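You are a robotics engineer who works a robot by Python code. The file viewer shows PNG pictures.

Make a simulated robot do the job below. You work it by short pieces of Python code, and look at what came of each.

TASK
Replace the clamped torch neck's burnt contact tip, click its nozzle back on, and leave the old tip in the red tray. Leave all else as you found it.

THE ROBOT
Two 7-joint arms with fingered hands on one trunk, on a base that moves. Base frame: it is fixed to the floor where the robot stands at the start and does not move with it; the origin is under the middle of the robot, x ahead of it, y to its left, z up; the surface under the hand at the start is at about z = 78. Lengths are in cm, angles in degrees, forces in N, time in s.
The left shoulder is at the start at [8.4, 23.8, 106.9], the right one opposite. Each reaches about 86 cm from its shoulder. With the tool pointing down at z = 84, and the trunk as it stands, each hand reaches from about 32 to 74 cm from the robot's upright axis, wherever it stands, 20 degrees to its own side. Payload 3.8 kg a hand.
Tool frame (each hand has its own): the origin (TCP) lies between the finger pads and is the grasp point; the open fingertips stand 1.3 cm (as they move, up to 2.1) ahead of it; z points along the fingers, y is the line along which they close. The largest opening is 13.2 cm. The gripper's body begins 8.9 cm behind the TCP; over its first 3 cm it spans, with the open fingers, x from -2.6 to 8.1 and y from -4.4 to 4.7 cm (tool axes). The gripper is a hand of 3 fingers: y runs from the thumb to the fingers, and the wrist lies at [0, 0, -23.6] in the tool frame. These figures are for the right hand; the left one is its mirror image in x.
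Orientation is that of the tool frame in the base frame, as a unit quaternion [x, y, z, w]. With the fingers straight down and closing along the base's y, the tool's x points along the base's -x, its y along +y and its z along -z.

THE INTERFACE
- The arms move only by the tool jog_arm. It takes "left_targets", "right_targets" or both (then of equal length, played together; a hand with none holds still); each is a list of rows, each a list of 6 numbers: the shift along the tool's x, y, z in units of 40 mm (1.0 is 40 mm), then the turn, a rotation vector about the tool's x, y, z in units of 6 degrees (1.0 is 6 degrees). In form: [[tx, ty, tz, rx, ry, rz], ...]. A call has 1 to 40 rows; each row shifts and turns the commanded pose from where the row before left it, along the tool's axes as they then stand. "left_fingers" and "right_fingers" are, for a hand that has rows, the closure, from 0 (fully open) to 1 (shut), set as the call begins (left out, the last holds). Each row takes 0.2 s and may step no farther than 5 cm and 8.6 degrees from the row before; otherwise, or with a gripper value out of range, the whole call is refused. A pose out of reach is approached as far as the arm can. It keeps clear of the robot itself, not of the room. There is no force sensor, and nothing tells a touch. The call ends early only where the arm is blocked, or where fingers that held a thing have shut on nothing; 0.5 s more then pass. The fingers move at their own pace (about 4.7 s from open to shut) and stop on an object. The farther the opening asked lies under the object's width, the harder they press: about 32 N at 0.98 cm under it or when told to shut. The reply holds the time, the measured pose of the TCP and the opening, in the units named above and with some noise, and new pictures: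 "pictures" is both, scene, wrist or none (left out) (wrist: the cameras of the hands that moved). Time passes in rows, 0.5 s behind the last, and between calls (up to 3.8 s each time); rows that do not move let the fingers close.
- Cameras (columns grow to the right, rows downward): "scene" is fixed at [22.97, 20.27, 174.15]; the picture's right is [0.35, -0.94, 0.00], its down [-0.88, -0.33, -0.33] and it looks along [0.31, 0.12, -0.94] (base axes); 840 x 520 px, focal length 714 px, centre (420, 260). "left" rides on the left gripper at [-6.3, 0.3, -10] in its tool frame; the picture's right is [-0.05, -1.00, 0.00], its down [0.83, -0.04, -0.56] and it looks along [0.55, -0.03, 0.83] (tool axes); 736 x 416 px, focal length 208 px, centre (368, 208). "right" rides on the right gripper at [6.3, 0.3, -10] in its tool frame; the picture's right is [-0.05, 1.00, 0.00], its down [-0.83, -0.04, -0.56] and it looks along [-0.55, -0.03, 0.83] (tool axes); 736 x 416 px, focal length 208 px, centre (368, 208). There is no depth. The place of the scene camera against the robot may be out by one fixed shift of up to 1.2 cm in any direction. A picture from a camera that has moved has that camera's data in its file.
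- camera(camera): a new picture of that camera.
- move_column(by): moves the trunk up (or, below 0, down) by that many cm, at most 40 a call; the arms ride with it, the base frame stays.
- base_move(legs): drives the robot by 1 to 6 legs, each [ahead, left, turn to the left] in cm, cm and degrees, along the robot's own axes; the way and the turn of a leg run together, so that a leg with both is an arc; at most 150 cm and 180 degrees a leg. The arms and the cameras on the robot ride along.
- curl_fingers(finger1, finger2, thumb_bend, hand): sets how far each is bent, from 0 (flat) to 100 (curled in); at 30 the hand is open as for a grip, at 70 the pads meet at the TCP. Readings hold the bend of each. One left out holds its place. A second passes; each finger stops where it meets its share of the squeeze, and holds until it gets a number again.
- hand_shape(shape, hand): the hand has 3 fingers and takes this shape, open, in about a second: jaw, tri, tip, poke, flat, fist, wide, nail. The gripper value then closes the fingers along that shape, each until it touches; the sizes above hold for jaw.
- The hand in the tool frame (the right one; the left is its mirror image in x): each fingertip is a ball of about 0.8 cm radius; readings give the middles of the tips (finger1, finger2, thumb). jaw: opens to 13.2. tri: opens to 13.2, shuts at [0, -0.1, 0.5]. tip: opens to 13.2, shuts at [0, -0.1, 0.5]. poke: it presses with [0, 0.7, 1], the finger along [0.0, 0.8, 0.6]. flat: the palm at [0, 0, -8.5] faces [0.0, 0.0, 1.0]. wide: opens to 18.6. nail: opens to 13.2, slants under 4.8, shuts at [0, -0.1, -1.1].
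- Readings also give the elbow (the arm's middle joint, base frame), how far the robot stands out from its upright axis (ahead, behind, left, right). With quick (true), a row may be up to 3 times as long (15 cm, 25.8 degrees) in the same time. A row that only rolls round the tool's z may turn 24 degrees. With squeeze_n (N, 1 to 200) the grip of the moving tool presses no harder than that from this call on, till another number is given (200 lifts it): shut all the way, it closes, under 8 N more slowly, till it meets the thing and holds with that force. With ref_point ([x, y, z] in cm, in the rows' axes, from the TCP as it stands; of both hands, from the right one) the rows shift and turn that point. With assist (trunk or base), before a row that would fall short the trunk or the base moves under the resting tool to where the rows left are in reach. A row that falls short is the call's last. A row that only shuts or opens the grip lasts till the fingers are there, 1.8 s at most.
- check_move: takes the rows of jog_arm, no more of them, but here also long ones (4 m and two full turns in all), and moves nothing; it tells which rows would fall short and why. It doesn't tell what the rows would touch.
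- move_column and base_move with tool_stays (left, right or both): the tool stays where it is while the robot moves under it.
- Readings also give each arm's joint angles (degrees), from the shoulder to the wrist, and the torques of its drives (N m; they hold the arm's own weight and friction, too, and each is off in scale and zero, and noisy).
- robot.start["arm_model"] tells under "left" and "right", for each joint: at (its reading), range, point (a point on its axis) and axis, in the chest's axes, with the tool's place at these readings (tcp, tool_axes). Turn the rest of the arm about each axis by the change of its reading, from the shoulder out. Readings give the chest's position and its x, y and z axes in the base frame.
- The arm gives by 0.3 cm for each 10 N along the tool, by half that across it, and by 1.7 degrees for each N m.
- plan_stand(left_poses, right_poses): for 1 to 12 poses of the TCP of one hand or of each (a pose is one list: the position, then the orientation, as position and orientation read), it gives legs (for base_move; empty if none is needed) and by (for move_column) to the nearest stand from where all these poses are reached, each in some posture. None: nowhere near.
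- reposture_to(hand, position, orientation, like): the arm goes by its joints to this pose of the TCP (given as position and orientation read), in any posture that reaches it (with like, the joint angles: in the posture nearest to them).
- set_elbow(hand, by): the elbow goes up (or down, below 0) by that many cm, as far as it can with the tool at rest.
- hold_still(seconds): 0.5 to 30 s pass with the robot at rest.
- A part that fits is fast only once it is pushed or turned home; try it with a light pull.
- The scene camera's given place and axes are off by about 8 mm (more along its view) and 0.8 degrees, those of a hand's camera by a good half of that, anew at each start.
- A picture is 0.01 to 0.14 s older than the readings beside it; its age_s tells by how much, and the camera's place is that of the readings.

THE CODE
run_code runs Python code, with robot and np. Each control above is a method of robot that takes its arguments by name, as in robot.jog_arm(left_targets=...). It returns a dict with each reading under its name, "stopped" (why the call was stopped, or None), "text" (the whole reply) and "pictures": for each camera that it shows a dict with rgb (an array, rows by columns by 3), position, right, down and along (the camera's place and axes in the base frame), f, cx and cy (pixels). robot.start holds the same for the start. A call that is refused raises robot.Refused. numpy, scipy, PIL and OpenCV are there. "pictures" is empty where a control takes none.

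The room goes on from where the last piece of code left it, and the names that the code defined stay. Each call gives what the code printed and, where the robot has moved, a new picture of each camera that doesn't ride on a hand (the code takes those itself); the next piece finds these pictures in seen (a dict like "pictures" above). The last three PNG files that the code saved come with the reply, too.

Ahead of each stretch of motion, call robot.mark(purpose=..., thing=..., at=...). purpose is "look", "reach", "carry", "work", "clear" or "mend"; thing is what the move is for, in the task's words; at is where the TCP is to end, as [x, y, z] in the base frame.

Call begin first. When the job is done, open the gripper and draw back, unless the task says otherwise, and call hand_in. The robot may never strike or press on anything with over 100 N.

Request:
begin()

```text
The code runs in /workdir/runs/start0.
time: 0.0
left_position: [25.99, 35.3, 113.35]
left_orientation: [0.0, 1.0, -0.001, 0.0]
left_finger_gap: 13.15
left_shape: jaw
left_bend: [30.0, 30.0, 30.0]
left_fingertips: [[-1.17, 7.43, 0.57], [1.23, 7.37, 0.48], [0.03, -7.54, 0.41]]
left_joint angles: [77.8, 137.7, -13.7, 118.7, -36.1, 106.6, -57.6]
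left_joint torques: [1.0, 5.41, 3.49, -4.4, -0.02, -0.04, -0.04]
left_elbow: [1.43, 48.72, 126.21]
right_position: [36.84, 4.85, 112.38]
right_orientation: [0.0, 1.0, 0.0, 0.0]
right_finger_gap: 13.18
right_shape: jaw
right_bend: [30.0, 30.0, 30.0]
right_fingertips: [[1.23, 7.36, 0.54], [-1.29, 7.34, 0.51], [-0.07, -7.48, 0.32]]
right_joint angles: [137.2, 31.9, -52.0, 89.7, 114.3, -115.2, 8.6]
right_joint torques: [12.88, 4.44, 6.03, -1.74, 0.16, -0.03, -0.11]
right_elbow: [38.08, -21.58, 122.25]
trunk travel left (down, up): [-37.4, 10.7]
robot x, y, heading: [0.01, -0.3, -0.1]
stands out: [45.2, 28.0, 56.9, 30.1]
chest position: [4.07, -0.05, 107.46]
chest axes: [[0.8923, 0.0, -0.4515], [0.0, 1.0, 0.0], [0.4515, 0.0, 0.8923]]
at 0 s; pictures: scene
```

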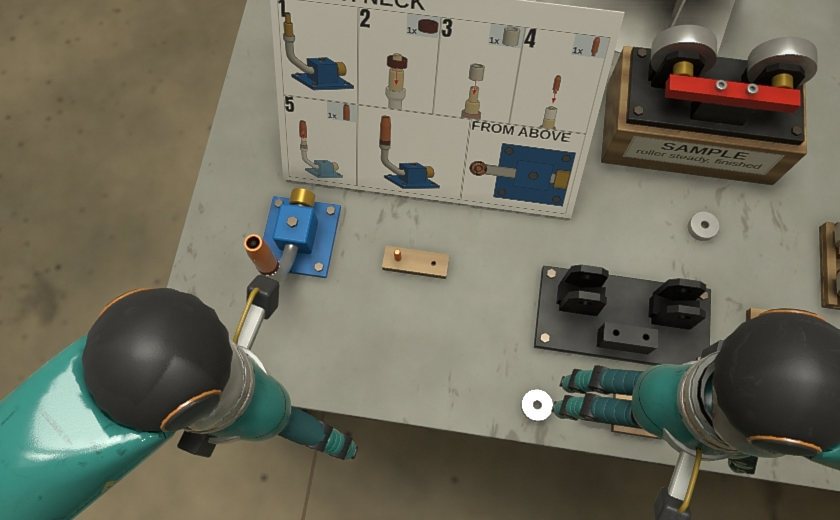

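```python
from PIL import Image
import json
print({k:v for k,v in robot.start.items() if k not in('pictures','text')})
def save(p,n,scale=1,box=None):
    im=Image.fromarray(np.asarray(p['rgb']).astype('uint8'))
    if box: im=im.crop(box)
    if scale!=1: im=im.resize((int(im.width*scale),int(im.height*scale)),Image.LANCZOS)
    im.save(n)
S0=robot.start['pictures']['scene']
print({k:v for k,v in S0.items() if k!='rgb'})
L0=robot.camera(camera='left')['pictures']['left']
R0=robot.camera(camera='right')['pictures']['right']
for p in (L0,R0): print({k:v for k,v in p.items() if k!='rgb'})
save(L0,'L0.png',2);save(R0,'R0.png',2);save(S0,'S0.png',3,(230,0,660,310))
```

```text
{'stopped': None, 'time': 0.0, 'left_position': [25.99, 35.3, 113.35], 'left_orientation': [0.0, 1.0, -0.001, 0.0], 'left_finger_gap': 13.15, 'left_shape': 'jaw', 'left_bend': [30.0, 30.0, 30.0], 'left_fingertips': [[-1.17, 7.43, 0.57], [1.23, 7.37, 0.48], [0.03, -7.54, 0.41]], 'left_joint angles': [77.8, 137.7, -13.7, 118.7, -36.1, 106.6, -57.6], 'left_joint torques': [1.0, 5.41, 3.49, -4.4, -0.02, -0.04, -0.04], 'left_elbow': [1.43, 48.72, 126.21], 'right_position': [36.84, 4.85, 112.38], 'right_orientation': [0.0, 1.0, 0.0, 0.0], 'right_finger_gap': 13.18, 'right_shape': 'jaw', 'right_bend': [30.0, 30.0, 30.0], 'right_fingertips': [[1.23, 7.36, 0.54], [-1.29, 7.34, 0.51], [-0.07, -7.48, 0.32]], 'right_joint angles': [137.2, 31.9, -52.0, 89.7, 114.3, -115.2, 8.6], 'right_joint torques': [12.88, 4.44, 6.03, -1.74, 0.16, -0.03, -0.11], 'right_elbow': [38.08, -21.58, 122.25], 'trunk travel left (down, up)': [-37.4, 10.7], 'robot x, y, heading': [0.01, -0.3, -0.1], 'stands out': [45.2, 28.0, 56.9, 30.1], 'chest position': [4.07, -0.05, 107.46], 'chest axes': [[0.8923, 0.0, -0.4515], [0.0, 1.0, 0.0], [0.4515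, 0.0, 0.8923]], 'arm_model': {'left': {'at': [77.8, 137.71, -13.69, 118.67, -36.09, 106.57, -57.58], 'range': [[-66.0, 170.0], [-23.0, 147.0], [-147.0, 147.0], [2.0, 144.0], [-164.0, 164.0], [-115.0, 115.0], [-172.0, 172.0]], 'point': [[2.0, 17.39, 0.0], [3.99, 23.82, 1.54], [-0.81, 31.47, 4.99], [-10.81, 48.87, 15.72], [-5.88, 45.81, 23.83], [6.13, 35.42, 36.37], [8.61, 35.41, 31.46]], 'axis': [[0.0, -0.9553, -0.2955], [0.2114, -0.2888, 0.9337], [0.4964, -0.7912, -0.3571], [0.768, 0.592, -0.2442], [-0.5932, 0.5139, -0.6197], [0.4784, 0.8441, 0.242], [-0.4515, 0.0001, 0.8923]], 'slides': [False, False, False, False, False, False, False], 'tcp': [16.8, 35.41, 15.28], 'tool_axes': [[-0.8923, 0.0001, -0.4515], [0.0001, 1.0, 0.0], [0.4515, -0.0001, -0.8923]]}, 'right': {'at': [137.22, 31.88, -52.01, 89.65, 114.33, -115.17, 8.56], 'range': [[-66.0, 170.0], [-23.0, 147.0], [-147.0, 147.0], [2.0, 144.0], [-164.0, 164.0], [-115.0, 115.0], [-172.0, 172.0]], 'point': [[2.0, -17.39, 0.0], [3.39, -23.25, 3.38], [9.74, -23.56, 10.66], [23.63, -21.64, 28.59], [22.61, -13.23, 33.85], [16.3, 4.88, 40.3], [18.78, 4.88, 35.39]], 'axis': [[0.0, -0.9553, 0.2955], [0.7339, -0.2007, -0.6489], [0.6571, -0.0324, 0.7532], [-0.6844, -0.4444, 0.578], [-0.312, 0.895, 0.3188], [0.8824, 0.1486, 0.4463], [0.4514, 0.0, -0.8923]], 'slides': [False, False, False, False, False, False, False], 'tcp': [26.97, 4.88, 19.21], 'tool_axes': [[-0.8923, 0.0002, -0.4514], [0.0002, 1.0, 0.0001], [0.4514, 0.0, -0.8923]]}}}
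{'position': array([ 22.97,  20.27, 174.15]), 'right': array([ 0.3537, -0.9354,  0.    ]), 'down': array([-0.883 , -0.3339, -0.33  ]), 'along': array([ 0.3087,  0.1167, -0.944 ]), 'f': 714.3, 'cx': 420.0, 'cy': 260.0, 'age_s': 0.099}
{'position': array([ 32.32,  35.78, 123.41]), 'right': array([ 0.0509, -0.9987, -0.001 ]), 'down': array([-0.8313, -0.0431,  0.5541]), 'along': array([-0.5534, -0.0273, -0.8324]), 'f': 207.9, 'cx': 368.0, 'cy': 208.0, 'age_s': 0.099}
{'position': array([ 30.59,   5.11, 122.41]), 'right': array([5.250e-02, 9.986e-01, 2.000e-04]), 'down': array([ 0.8307, -0.0438,  0.5551]), 'along': array([ 0.5543, -0.029 , -0.8318]), 'f': 207.9, 'cx': 368.0, 'cy': 208.0, 'age_s': 0.123}
at 0 s; pictures: L0.png, R0.png, S0.png
```

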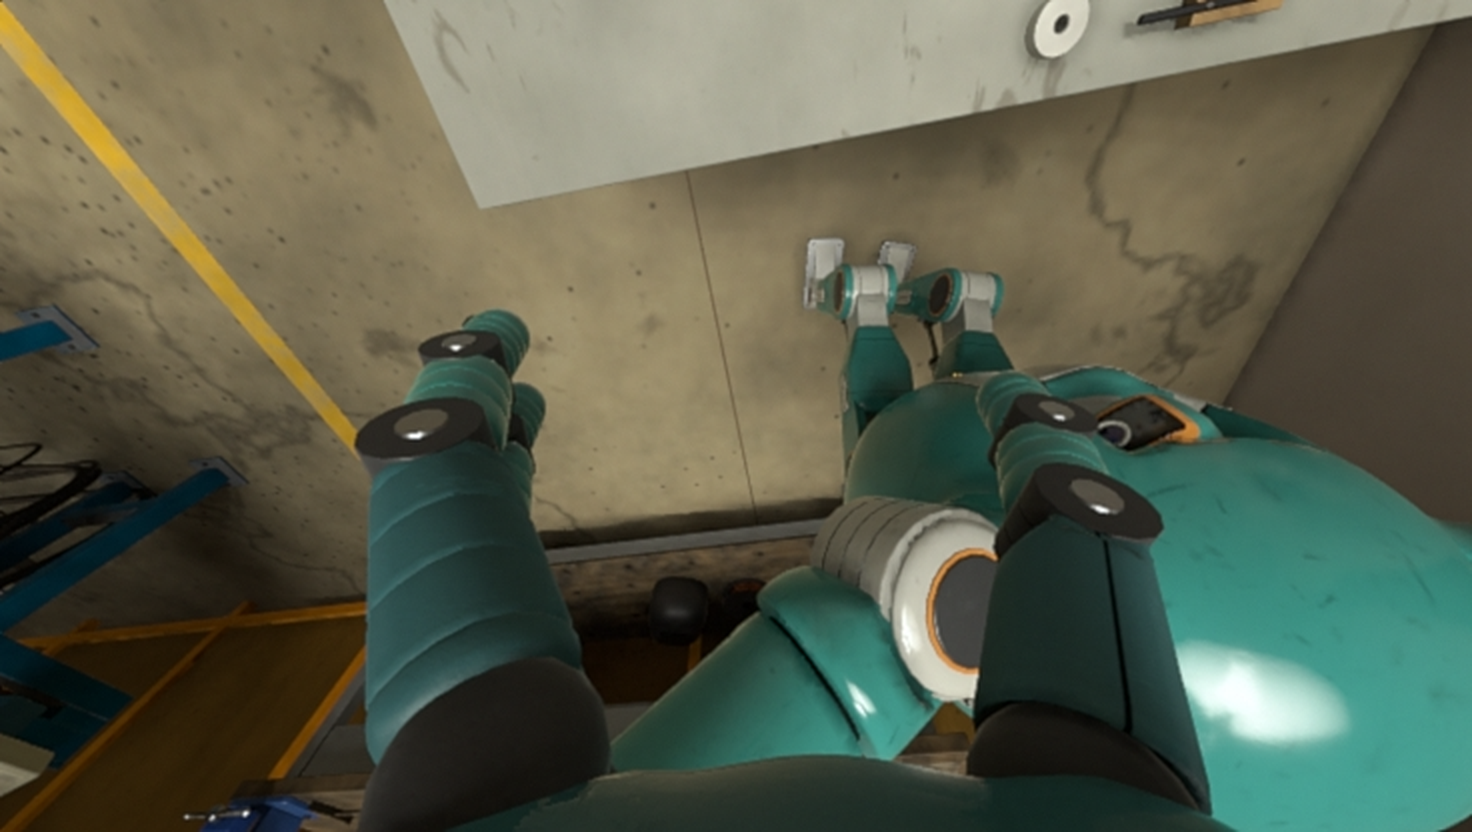

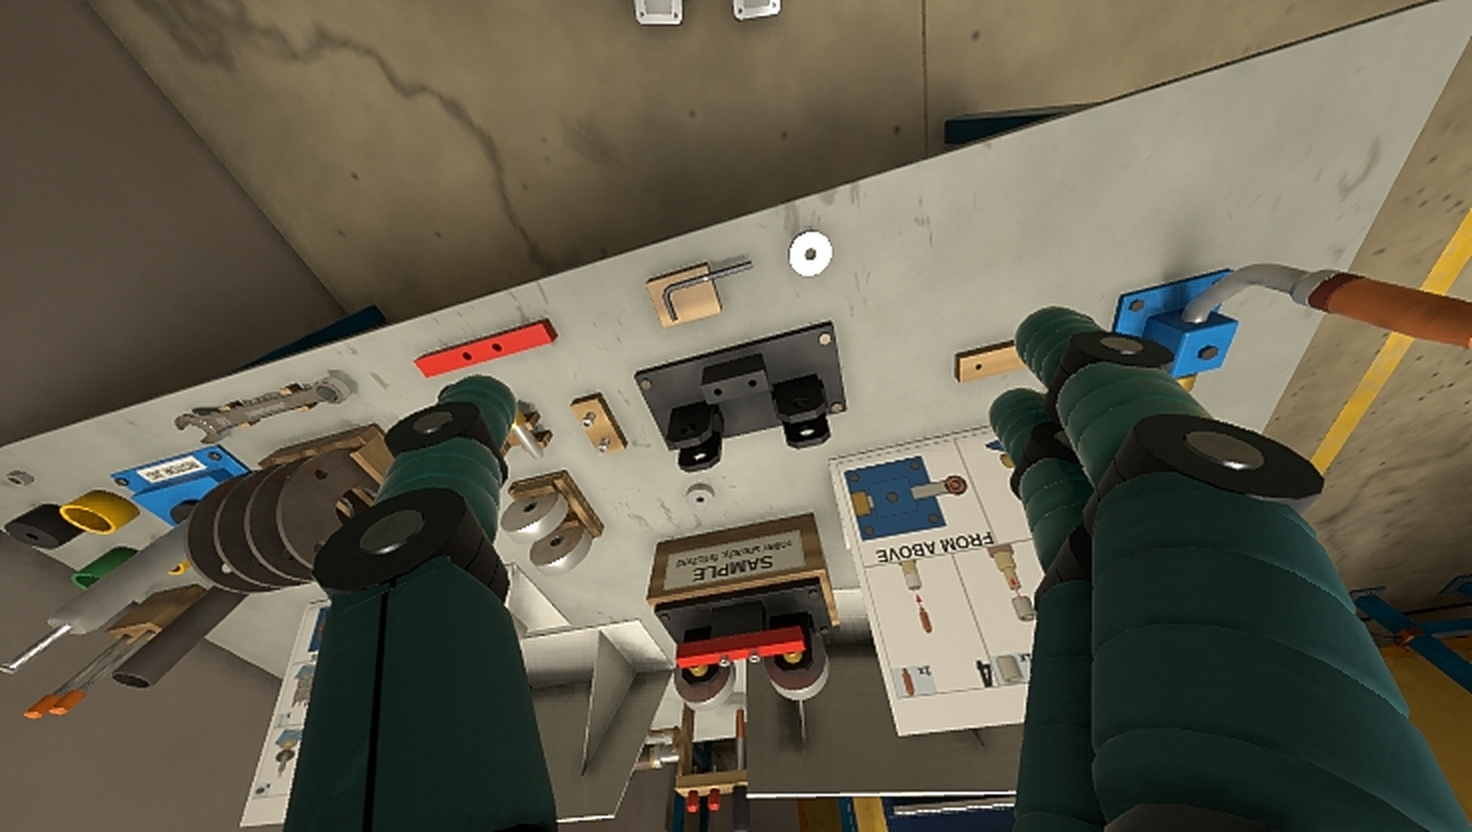

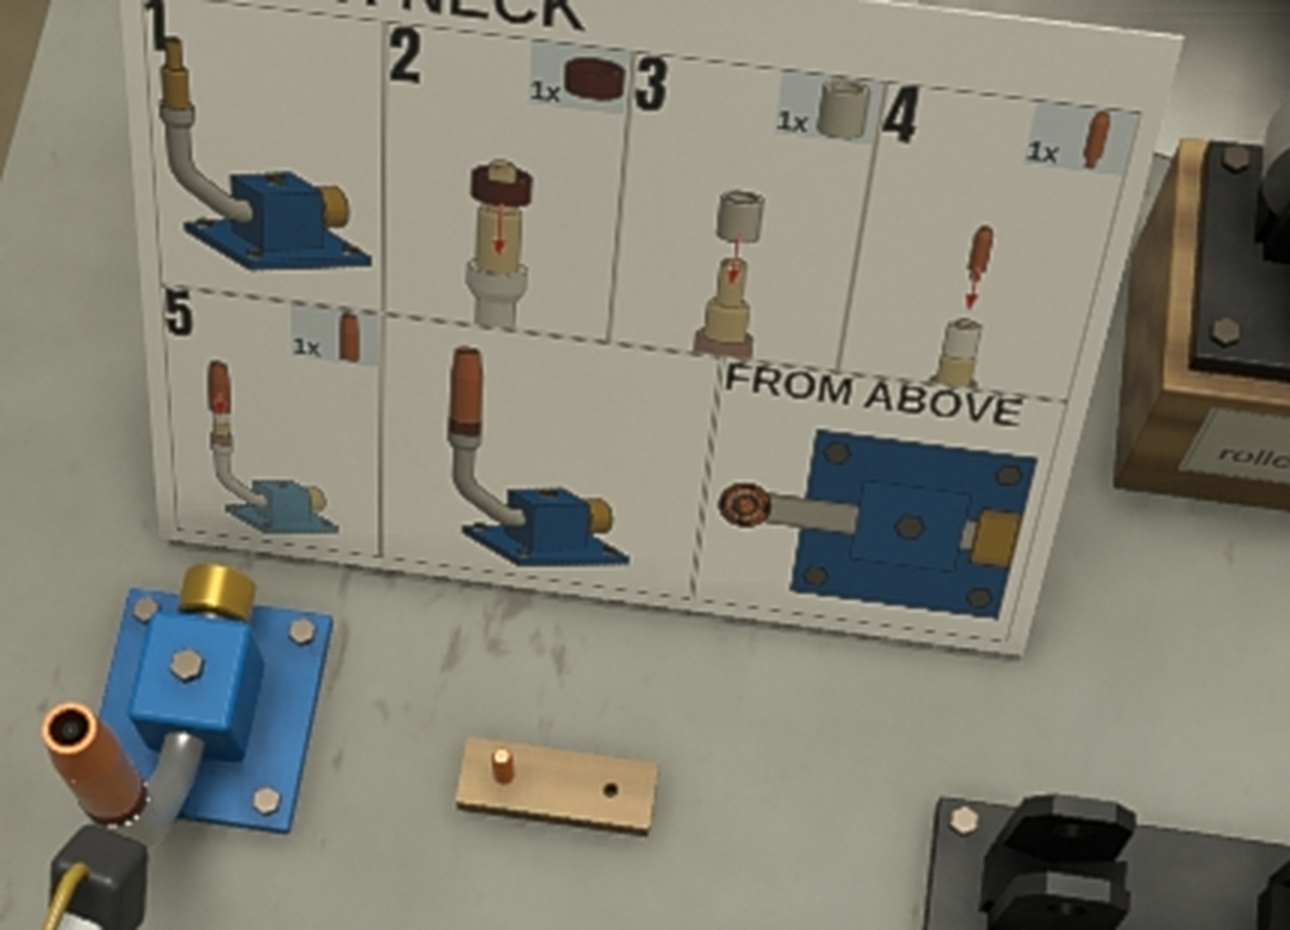

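```python
save(S0,'S0.png',2)
im=Image.fromarray(R0['rgb']).rotate(180)
im.crop((0,0,400,300)).resize((1600,1200),Image.LANCZOS).save('a.png')
im.crop((336,0,736,300)).resize((1600,1200),Image.LANCZOS).save('b.png')
```

```text
at 0 s; pictures: S0.png, a.png, b.png
```

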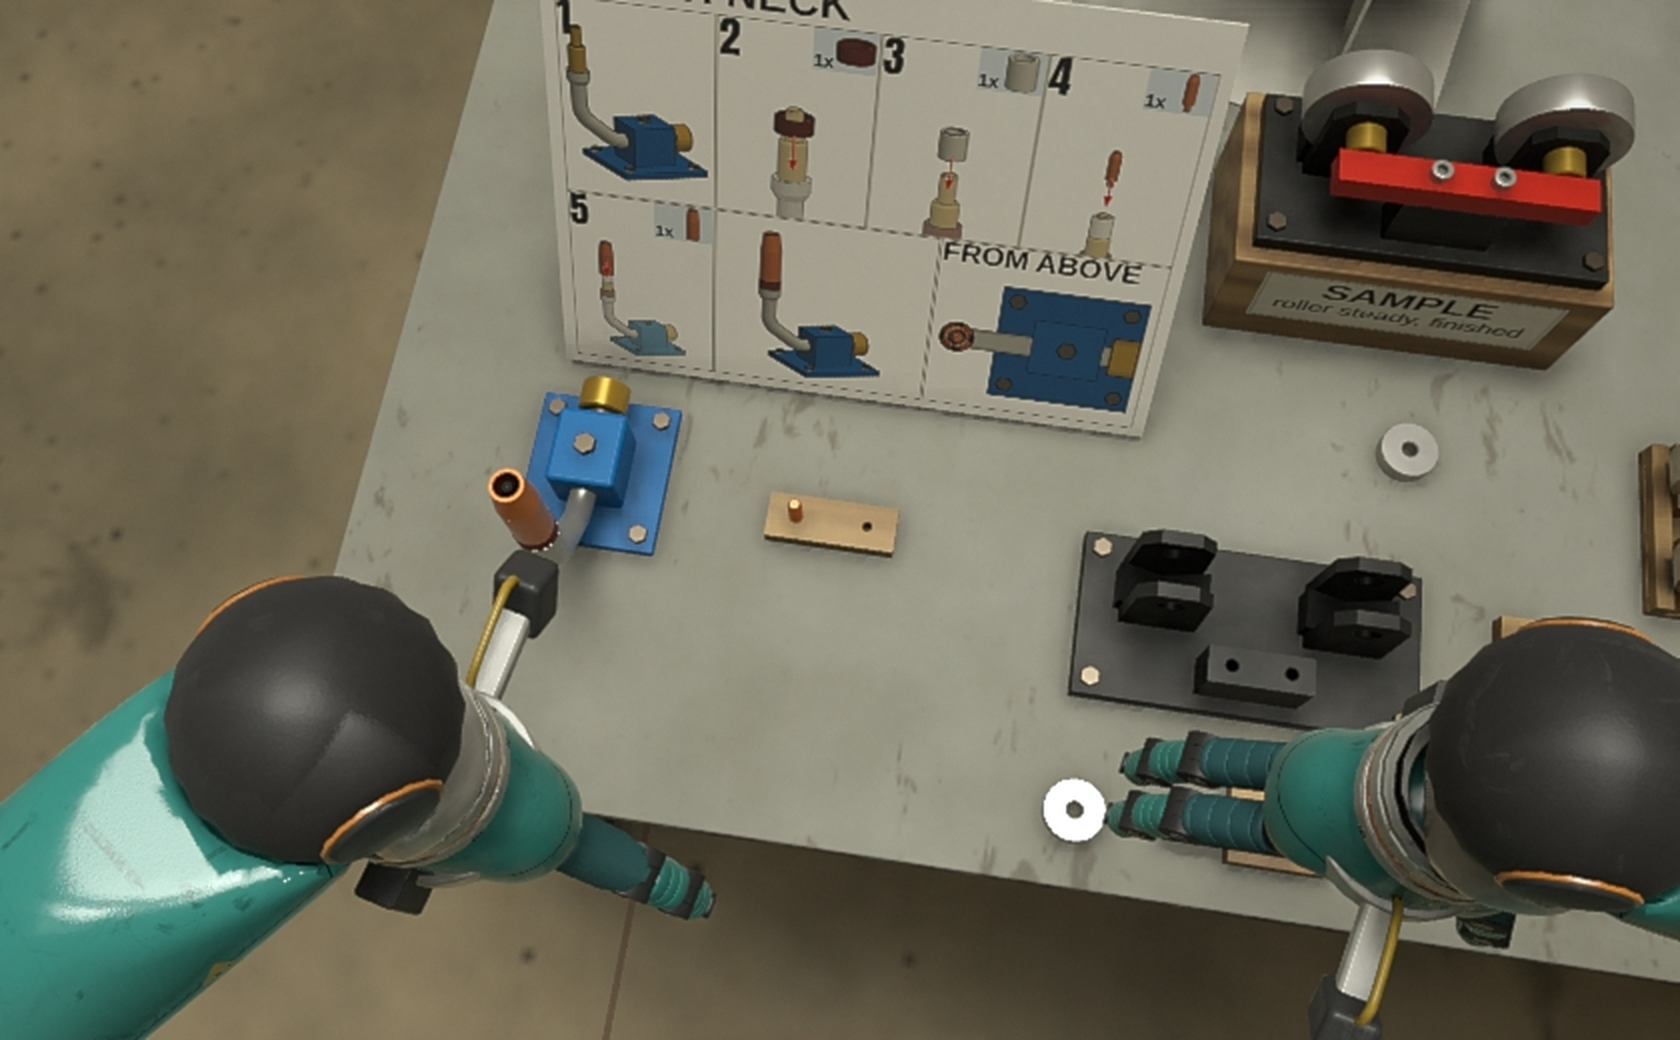

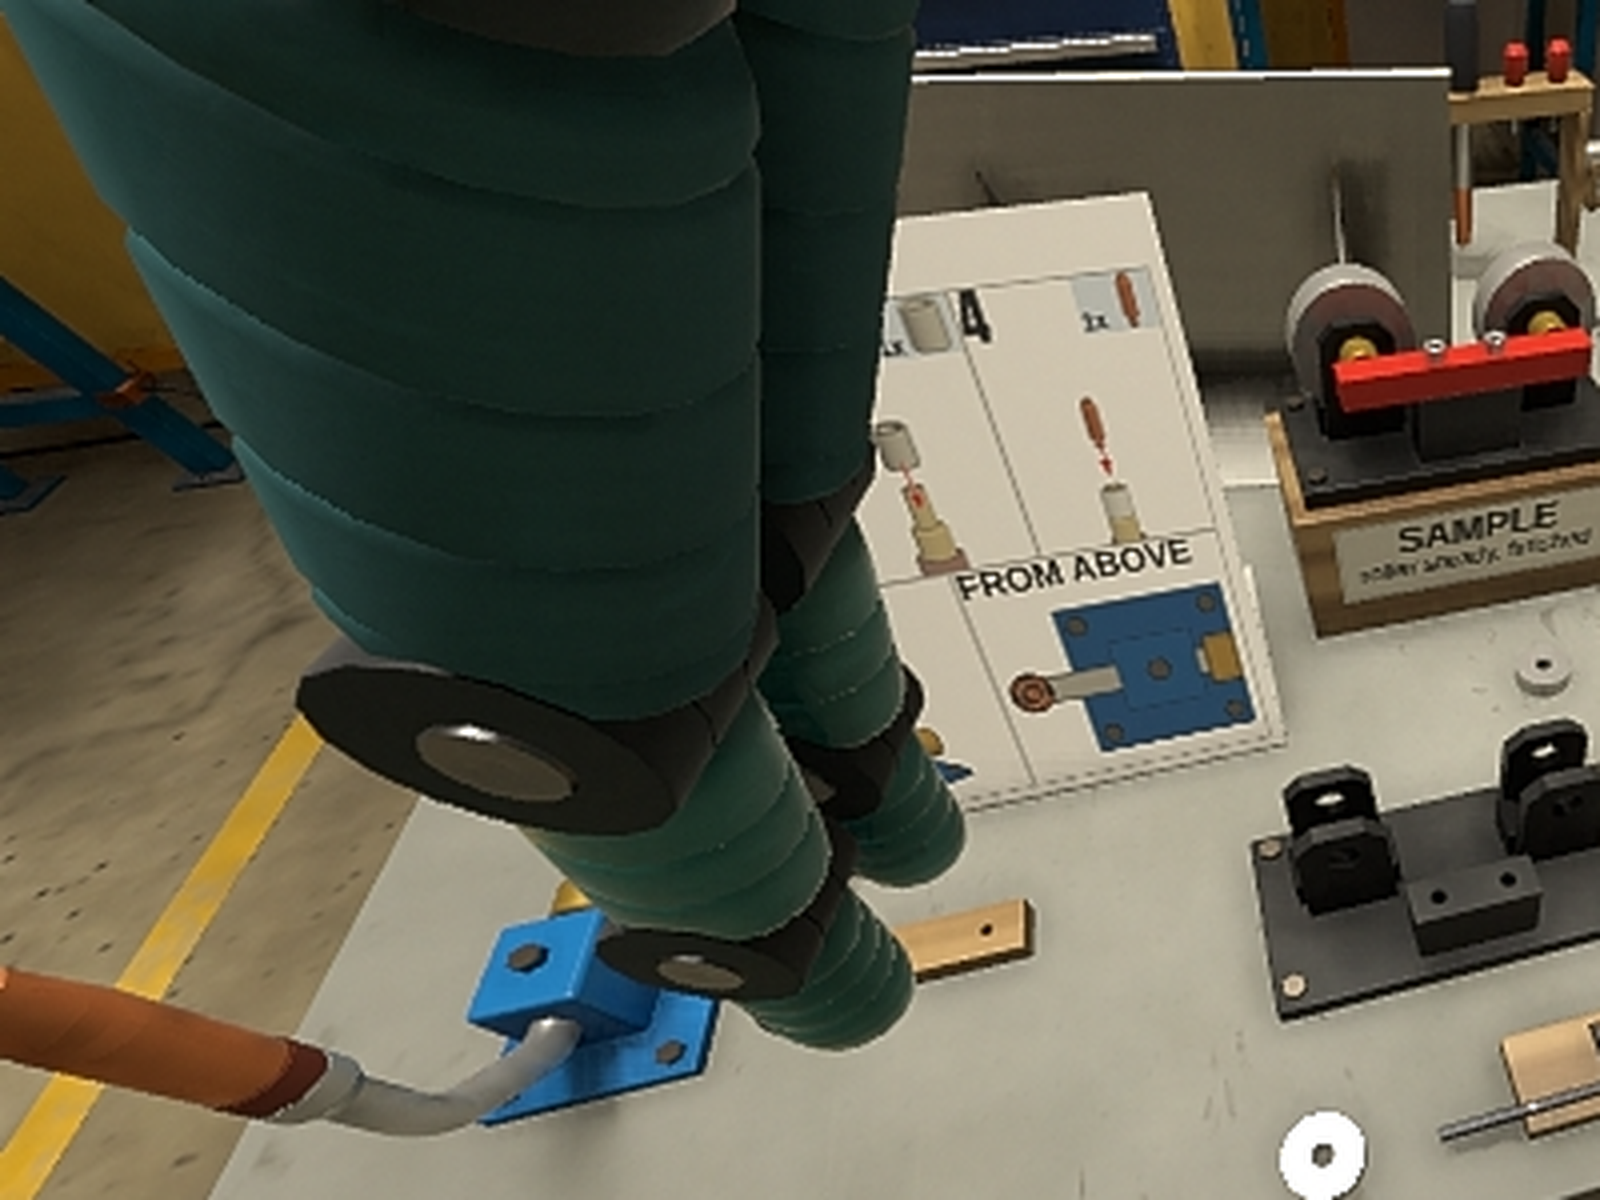

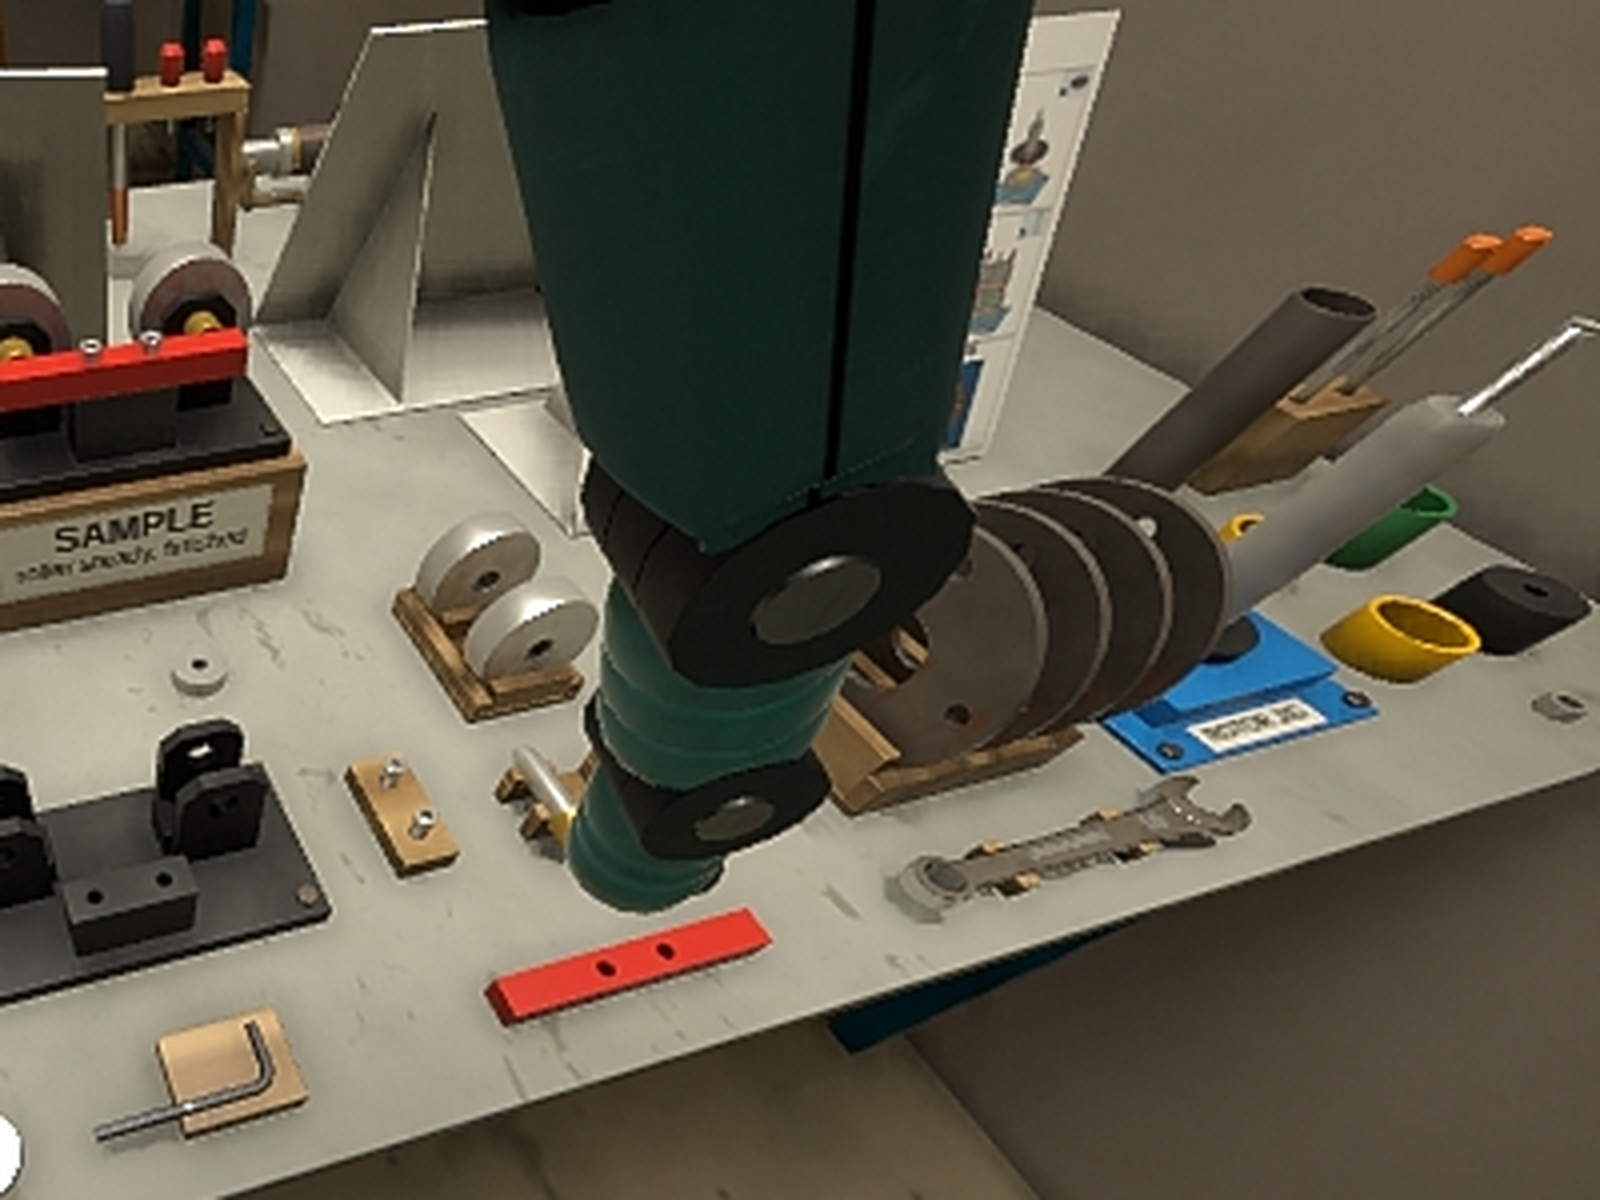

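```python
import cv2
from scipy.spatial.transform import Rotation as Rot, Slerp
np.set_printoptions(precision=3,suppress=True)
def ray(p,u,v):
    d=np.array(p['along'])+np.array(p['right'])*(u-p['cx'])/p['f']+np.array(p['down'])*(v-p['cy'])/p['f']
    return np.array(p['position'],float),d/np.linalg.norm(d)
def onz(p,u,v,z):
    o,d=ray(p,u,v); return o+d*(z-o[2])/d[2]
def proj(p,X):
    X=np.asarray(X,float)-p['position']; z=X@p['along']
    return np.stack([p['cx']+p['f']*(X@p['right'])/z,p['cy']+p['f']*(X@p['down'])/z],-1)
def tri(obs):
    A=np.zeros((3,3));b=np.zeros(3)
    for p,u,v in obs:
        o,d=ray(p,u,v);M=np.eye(3)-np.outer(d,d);A+=M;b+=M@o
    X=np.linalg.solve(A,b)
    return X,[proj(p,X)-[u,v] for p,u,v in obs]
def top(p,z=78,x0=10,x1=140,y0=-130,y1=90,s=6):
    xs=x1-np.arange(int((x1-x0)*s))/s; ys=y1-np.arange(int((y1-y0)*s))/s
    X,Y=np.meshgrid(xs,ys,indexing='ij');P=np.stack([X,Y,np.full_like(X,z)],-1)
    uv=proj(p,P).astype('float32')
    return cv2.remap(np.asarray(p['rgb']),uv[...,0],uv[...,1],cv2.INTER_LINEAR)
Image.fromarray(top(R0)).save('a.png')
print('washer',tri([(S0,537.3,404.7),(R0,405.3,127)]))
print('hole',tri([(S0,433.5,263.2),(R0,489.3,183.6)]))
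print('bolt',tri([(S0,292,221.3),(R0,604.2,176.5)]))
print('platebolt',tri([(S0,318.5,267),(R0,568.5,152.5)]))
print('ring',tri([(S0,268,266),(R0,663,145)]))
for z in (95,100,103,105): print(onz(S0,253.3,242.5,z))
print('tip base',onz(S0,398,259,79.5))
for n,(u,v) in dict(cardL=(285,180),cardR=(570,218),edge1=(292,409),edge2=(660,463),edgeL=(170,283),edgeL2=(247,0)).items(): print(n,onz(S0,u,v,78))
print('corner',onz(L0,240,104,78))
```

```text
washer (array([39.374, 11.072, 84.894]), [array([-0.698,  1.33 ]), array([-0.195,  1.146])])
hole (array([52.722, 29.871, 82.522]), [array([-2.118,  2.409]), array([-1.007,  1.899])])
bolt (array([50.338, 49.041, 86.256]), [array([-1.873,  2.772]), array([-1.342,  2.265])])
platebolt (array([46.91 , 44.343, 81.777]), [array([-1.537,  2.579]), array([-0.979,  2.08 ])])
ring (array([42.229, 47.339, 92.309]), [array([-1.081,  1.97 ]), array([-1.165,  1.93 ])])
[43.925 49.293 95.   ]
[ 42.602  47.459 100.   ]
[ 41.807  46.359 103.   ]
[ 41.278  45.626 105.   ]
tip base [52.968 34.914 79.5  ]
cardL [59.09  55.345 78.   ]
cardR [68.195 14.02  78.   ]
edge1 [28.773 40.649 78.   ]
edge2 [39.332 -6.828 78.   ]
edgeL [38.73  63.915 78.   ]
edgeL2 [86.508 74.512 78.   ]
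corner [25.404 60.723 78.   ]
at 0 s; pictures: a.png
```

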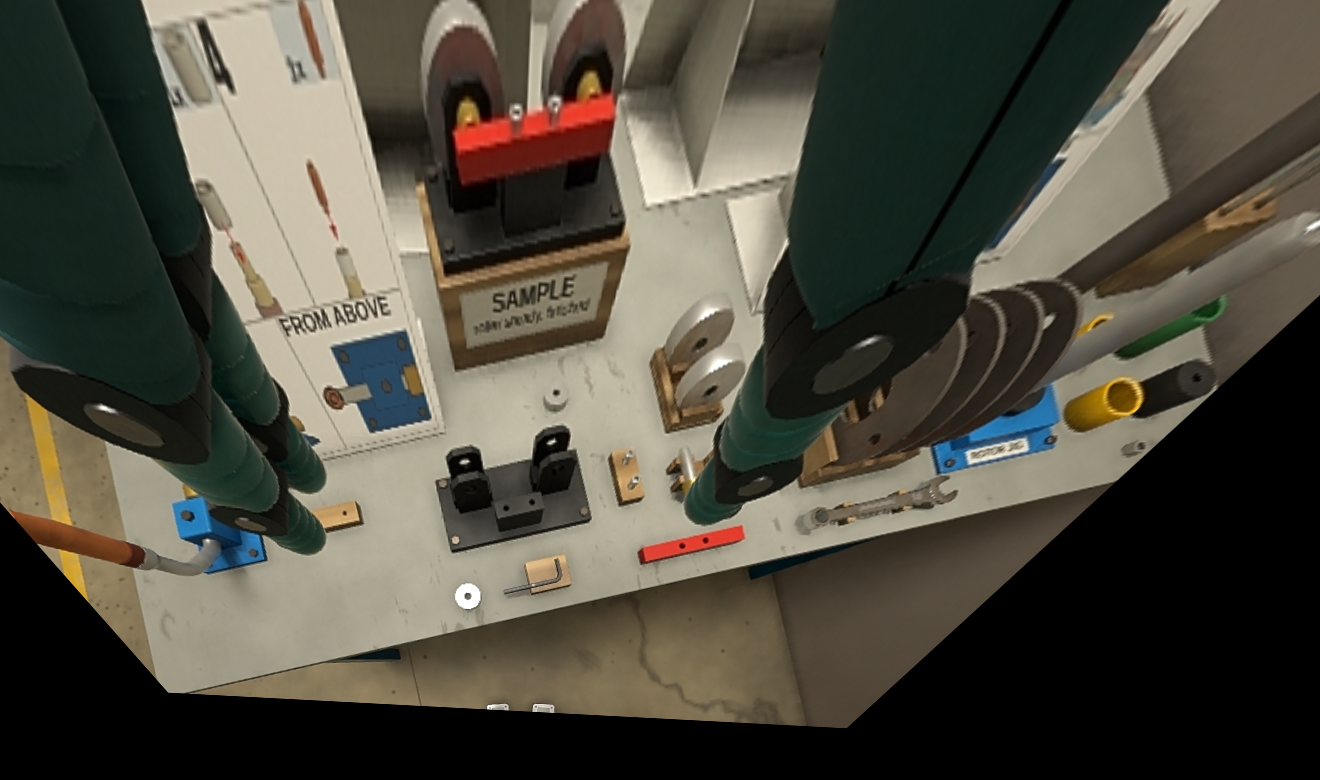

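```python
im=Image.fromarray(L0['rgb']).rotate(180)
a=np.asarray(im.crop((300,0,736,200)).resize((1744,800),Image.LANCZOS)).astype(float)
Image.fromarray((255*(a/255)**0.6).astype('uint8')).save('a.png')
im=Image.fromarray(R0['rgb']).rotate(180)
a=np.asarray(im.crop((200,0,480,160)).resize((1680,960),Image.LANCZOS)).astype(float)
Image.fromarray((255*(a/255)**0.8).astype('uint8')).save('b.png')
```

```text
at 0 s; pictures: a.png, b.png
```

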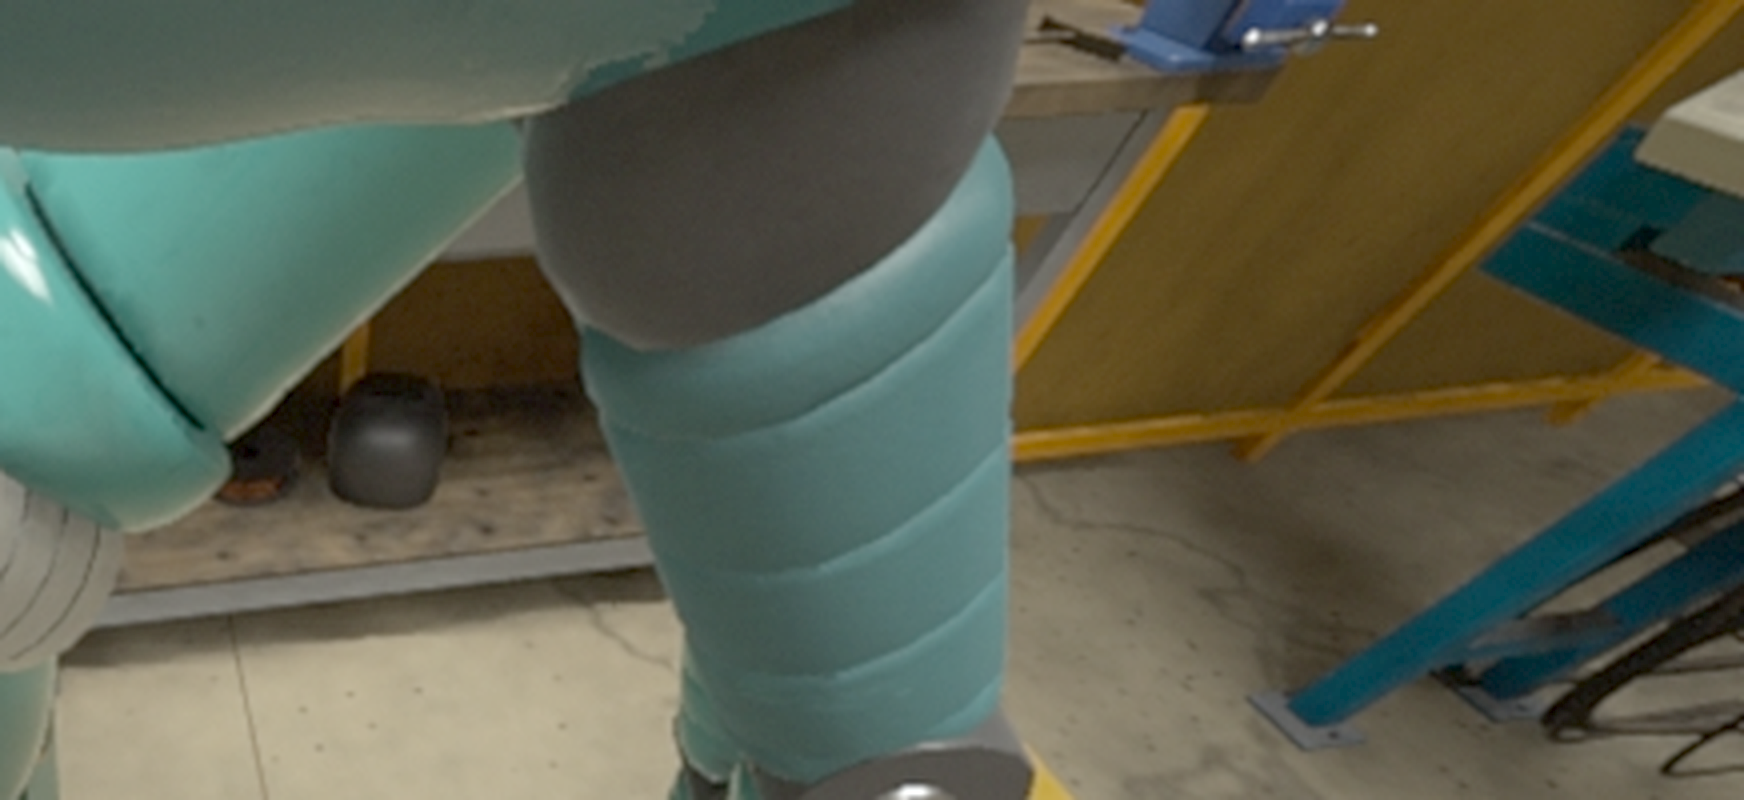

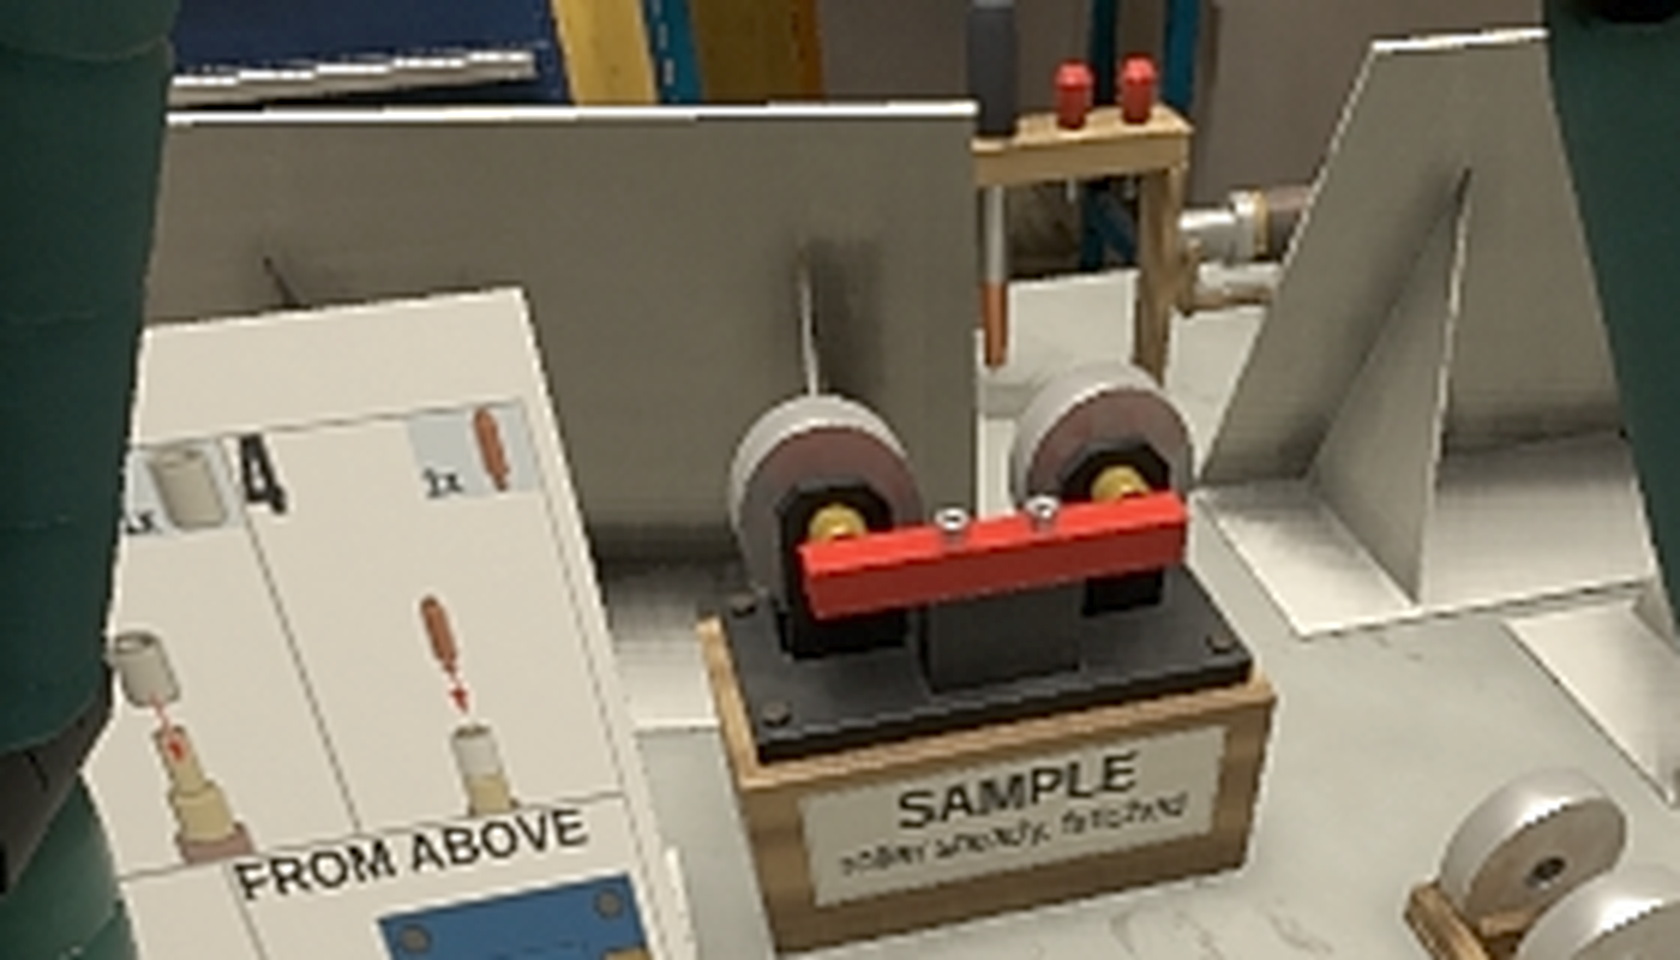

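```python
def cam(name,n=1):
    ps=[robot.camera(camera=name)['pictures'][name] for _ in range(n)]
    p=dict(ps[-1]); p['rgb']=np.mean([np.asarray(q['rgb'],float) for q in ps],0).round().astype('uint8')
    for k in('position','right','down','along'): p[k]=np.mean([q[k] for q in ps],0)
    return p
def zoom(p,box,s,n=None,grid=10,gamma=1,marks=None):
    from PIL import ImageDraw
    a=np.asarray(p['rgb']).astype(float)
    im=Image.fromarray((255*(a/255)**gamma).astype('uint8')).crop(box)
    im=im.resize((im.width*s,im.height*s),Image.BICUBIC)
    d=ImageDraw.Draw(im)
    if grid:
        for u in range((box[0]//grid+1)*grid,box[2],grid):
            x=(u-box[0])*s; d.line([(x,0),(x,8)],fill='yellow'); d.text((x+2,8),str(u),fill='yellow')
        for v in range((box[1]//grid+1)*grid,box[3],grid):
            y=(v-box[1])*s; d.line([(0,y),(8,y)],fill='yellow'); d.text((10,y-4),str(v),fill='yellow')
    if marks is not None:
        for u,v in marks:
            x=(u-box[0])*s;y=(v-box[1])*s; d.ellipse([x-1.5,y-1.5,x+1.5,y+1.5],fill='magenta')
    if n: im.save(n)
    return im
S1=cam('scene',6)
zoom(S1,(375,235,455,285),16,'a.png')
zoom(S1,(230,215,310,290),14,'b.png')
zoom(S1,(440,20,620,135),8,'c.png')
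print(tri([(S0,537.3,404.7),(R0,405.3,127),(L0,530.7,12)]))
print(tri([(R0,405.3,127),(L0,530.7,12)]))
```

```text
(array([40.437, 11.308, 80.713]), [array([-4.919, -2.663]), array([-2.454,  1.726]), array([0.487, 3.61 ])])
(array([40.45 , 11.734, 80.883]), [array([-0.099,  1.887]), array([-1.482,  3.059])])
at 0 s; pictures: a.png, b.png, c.png
```

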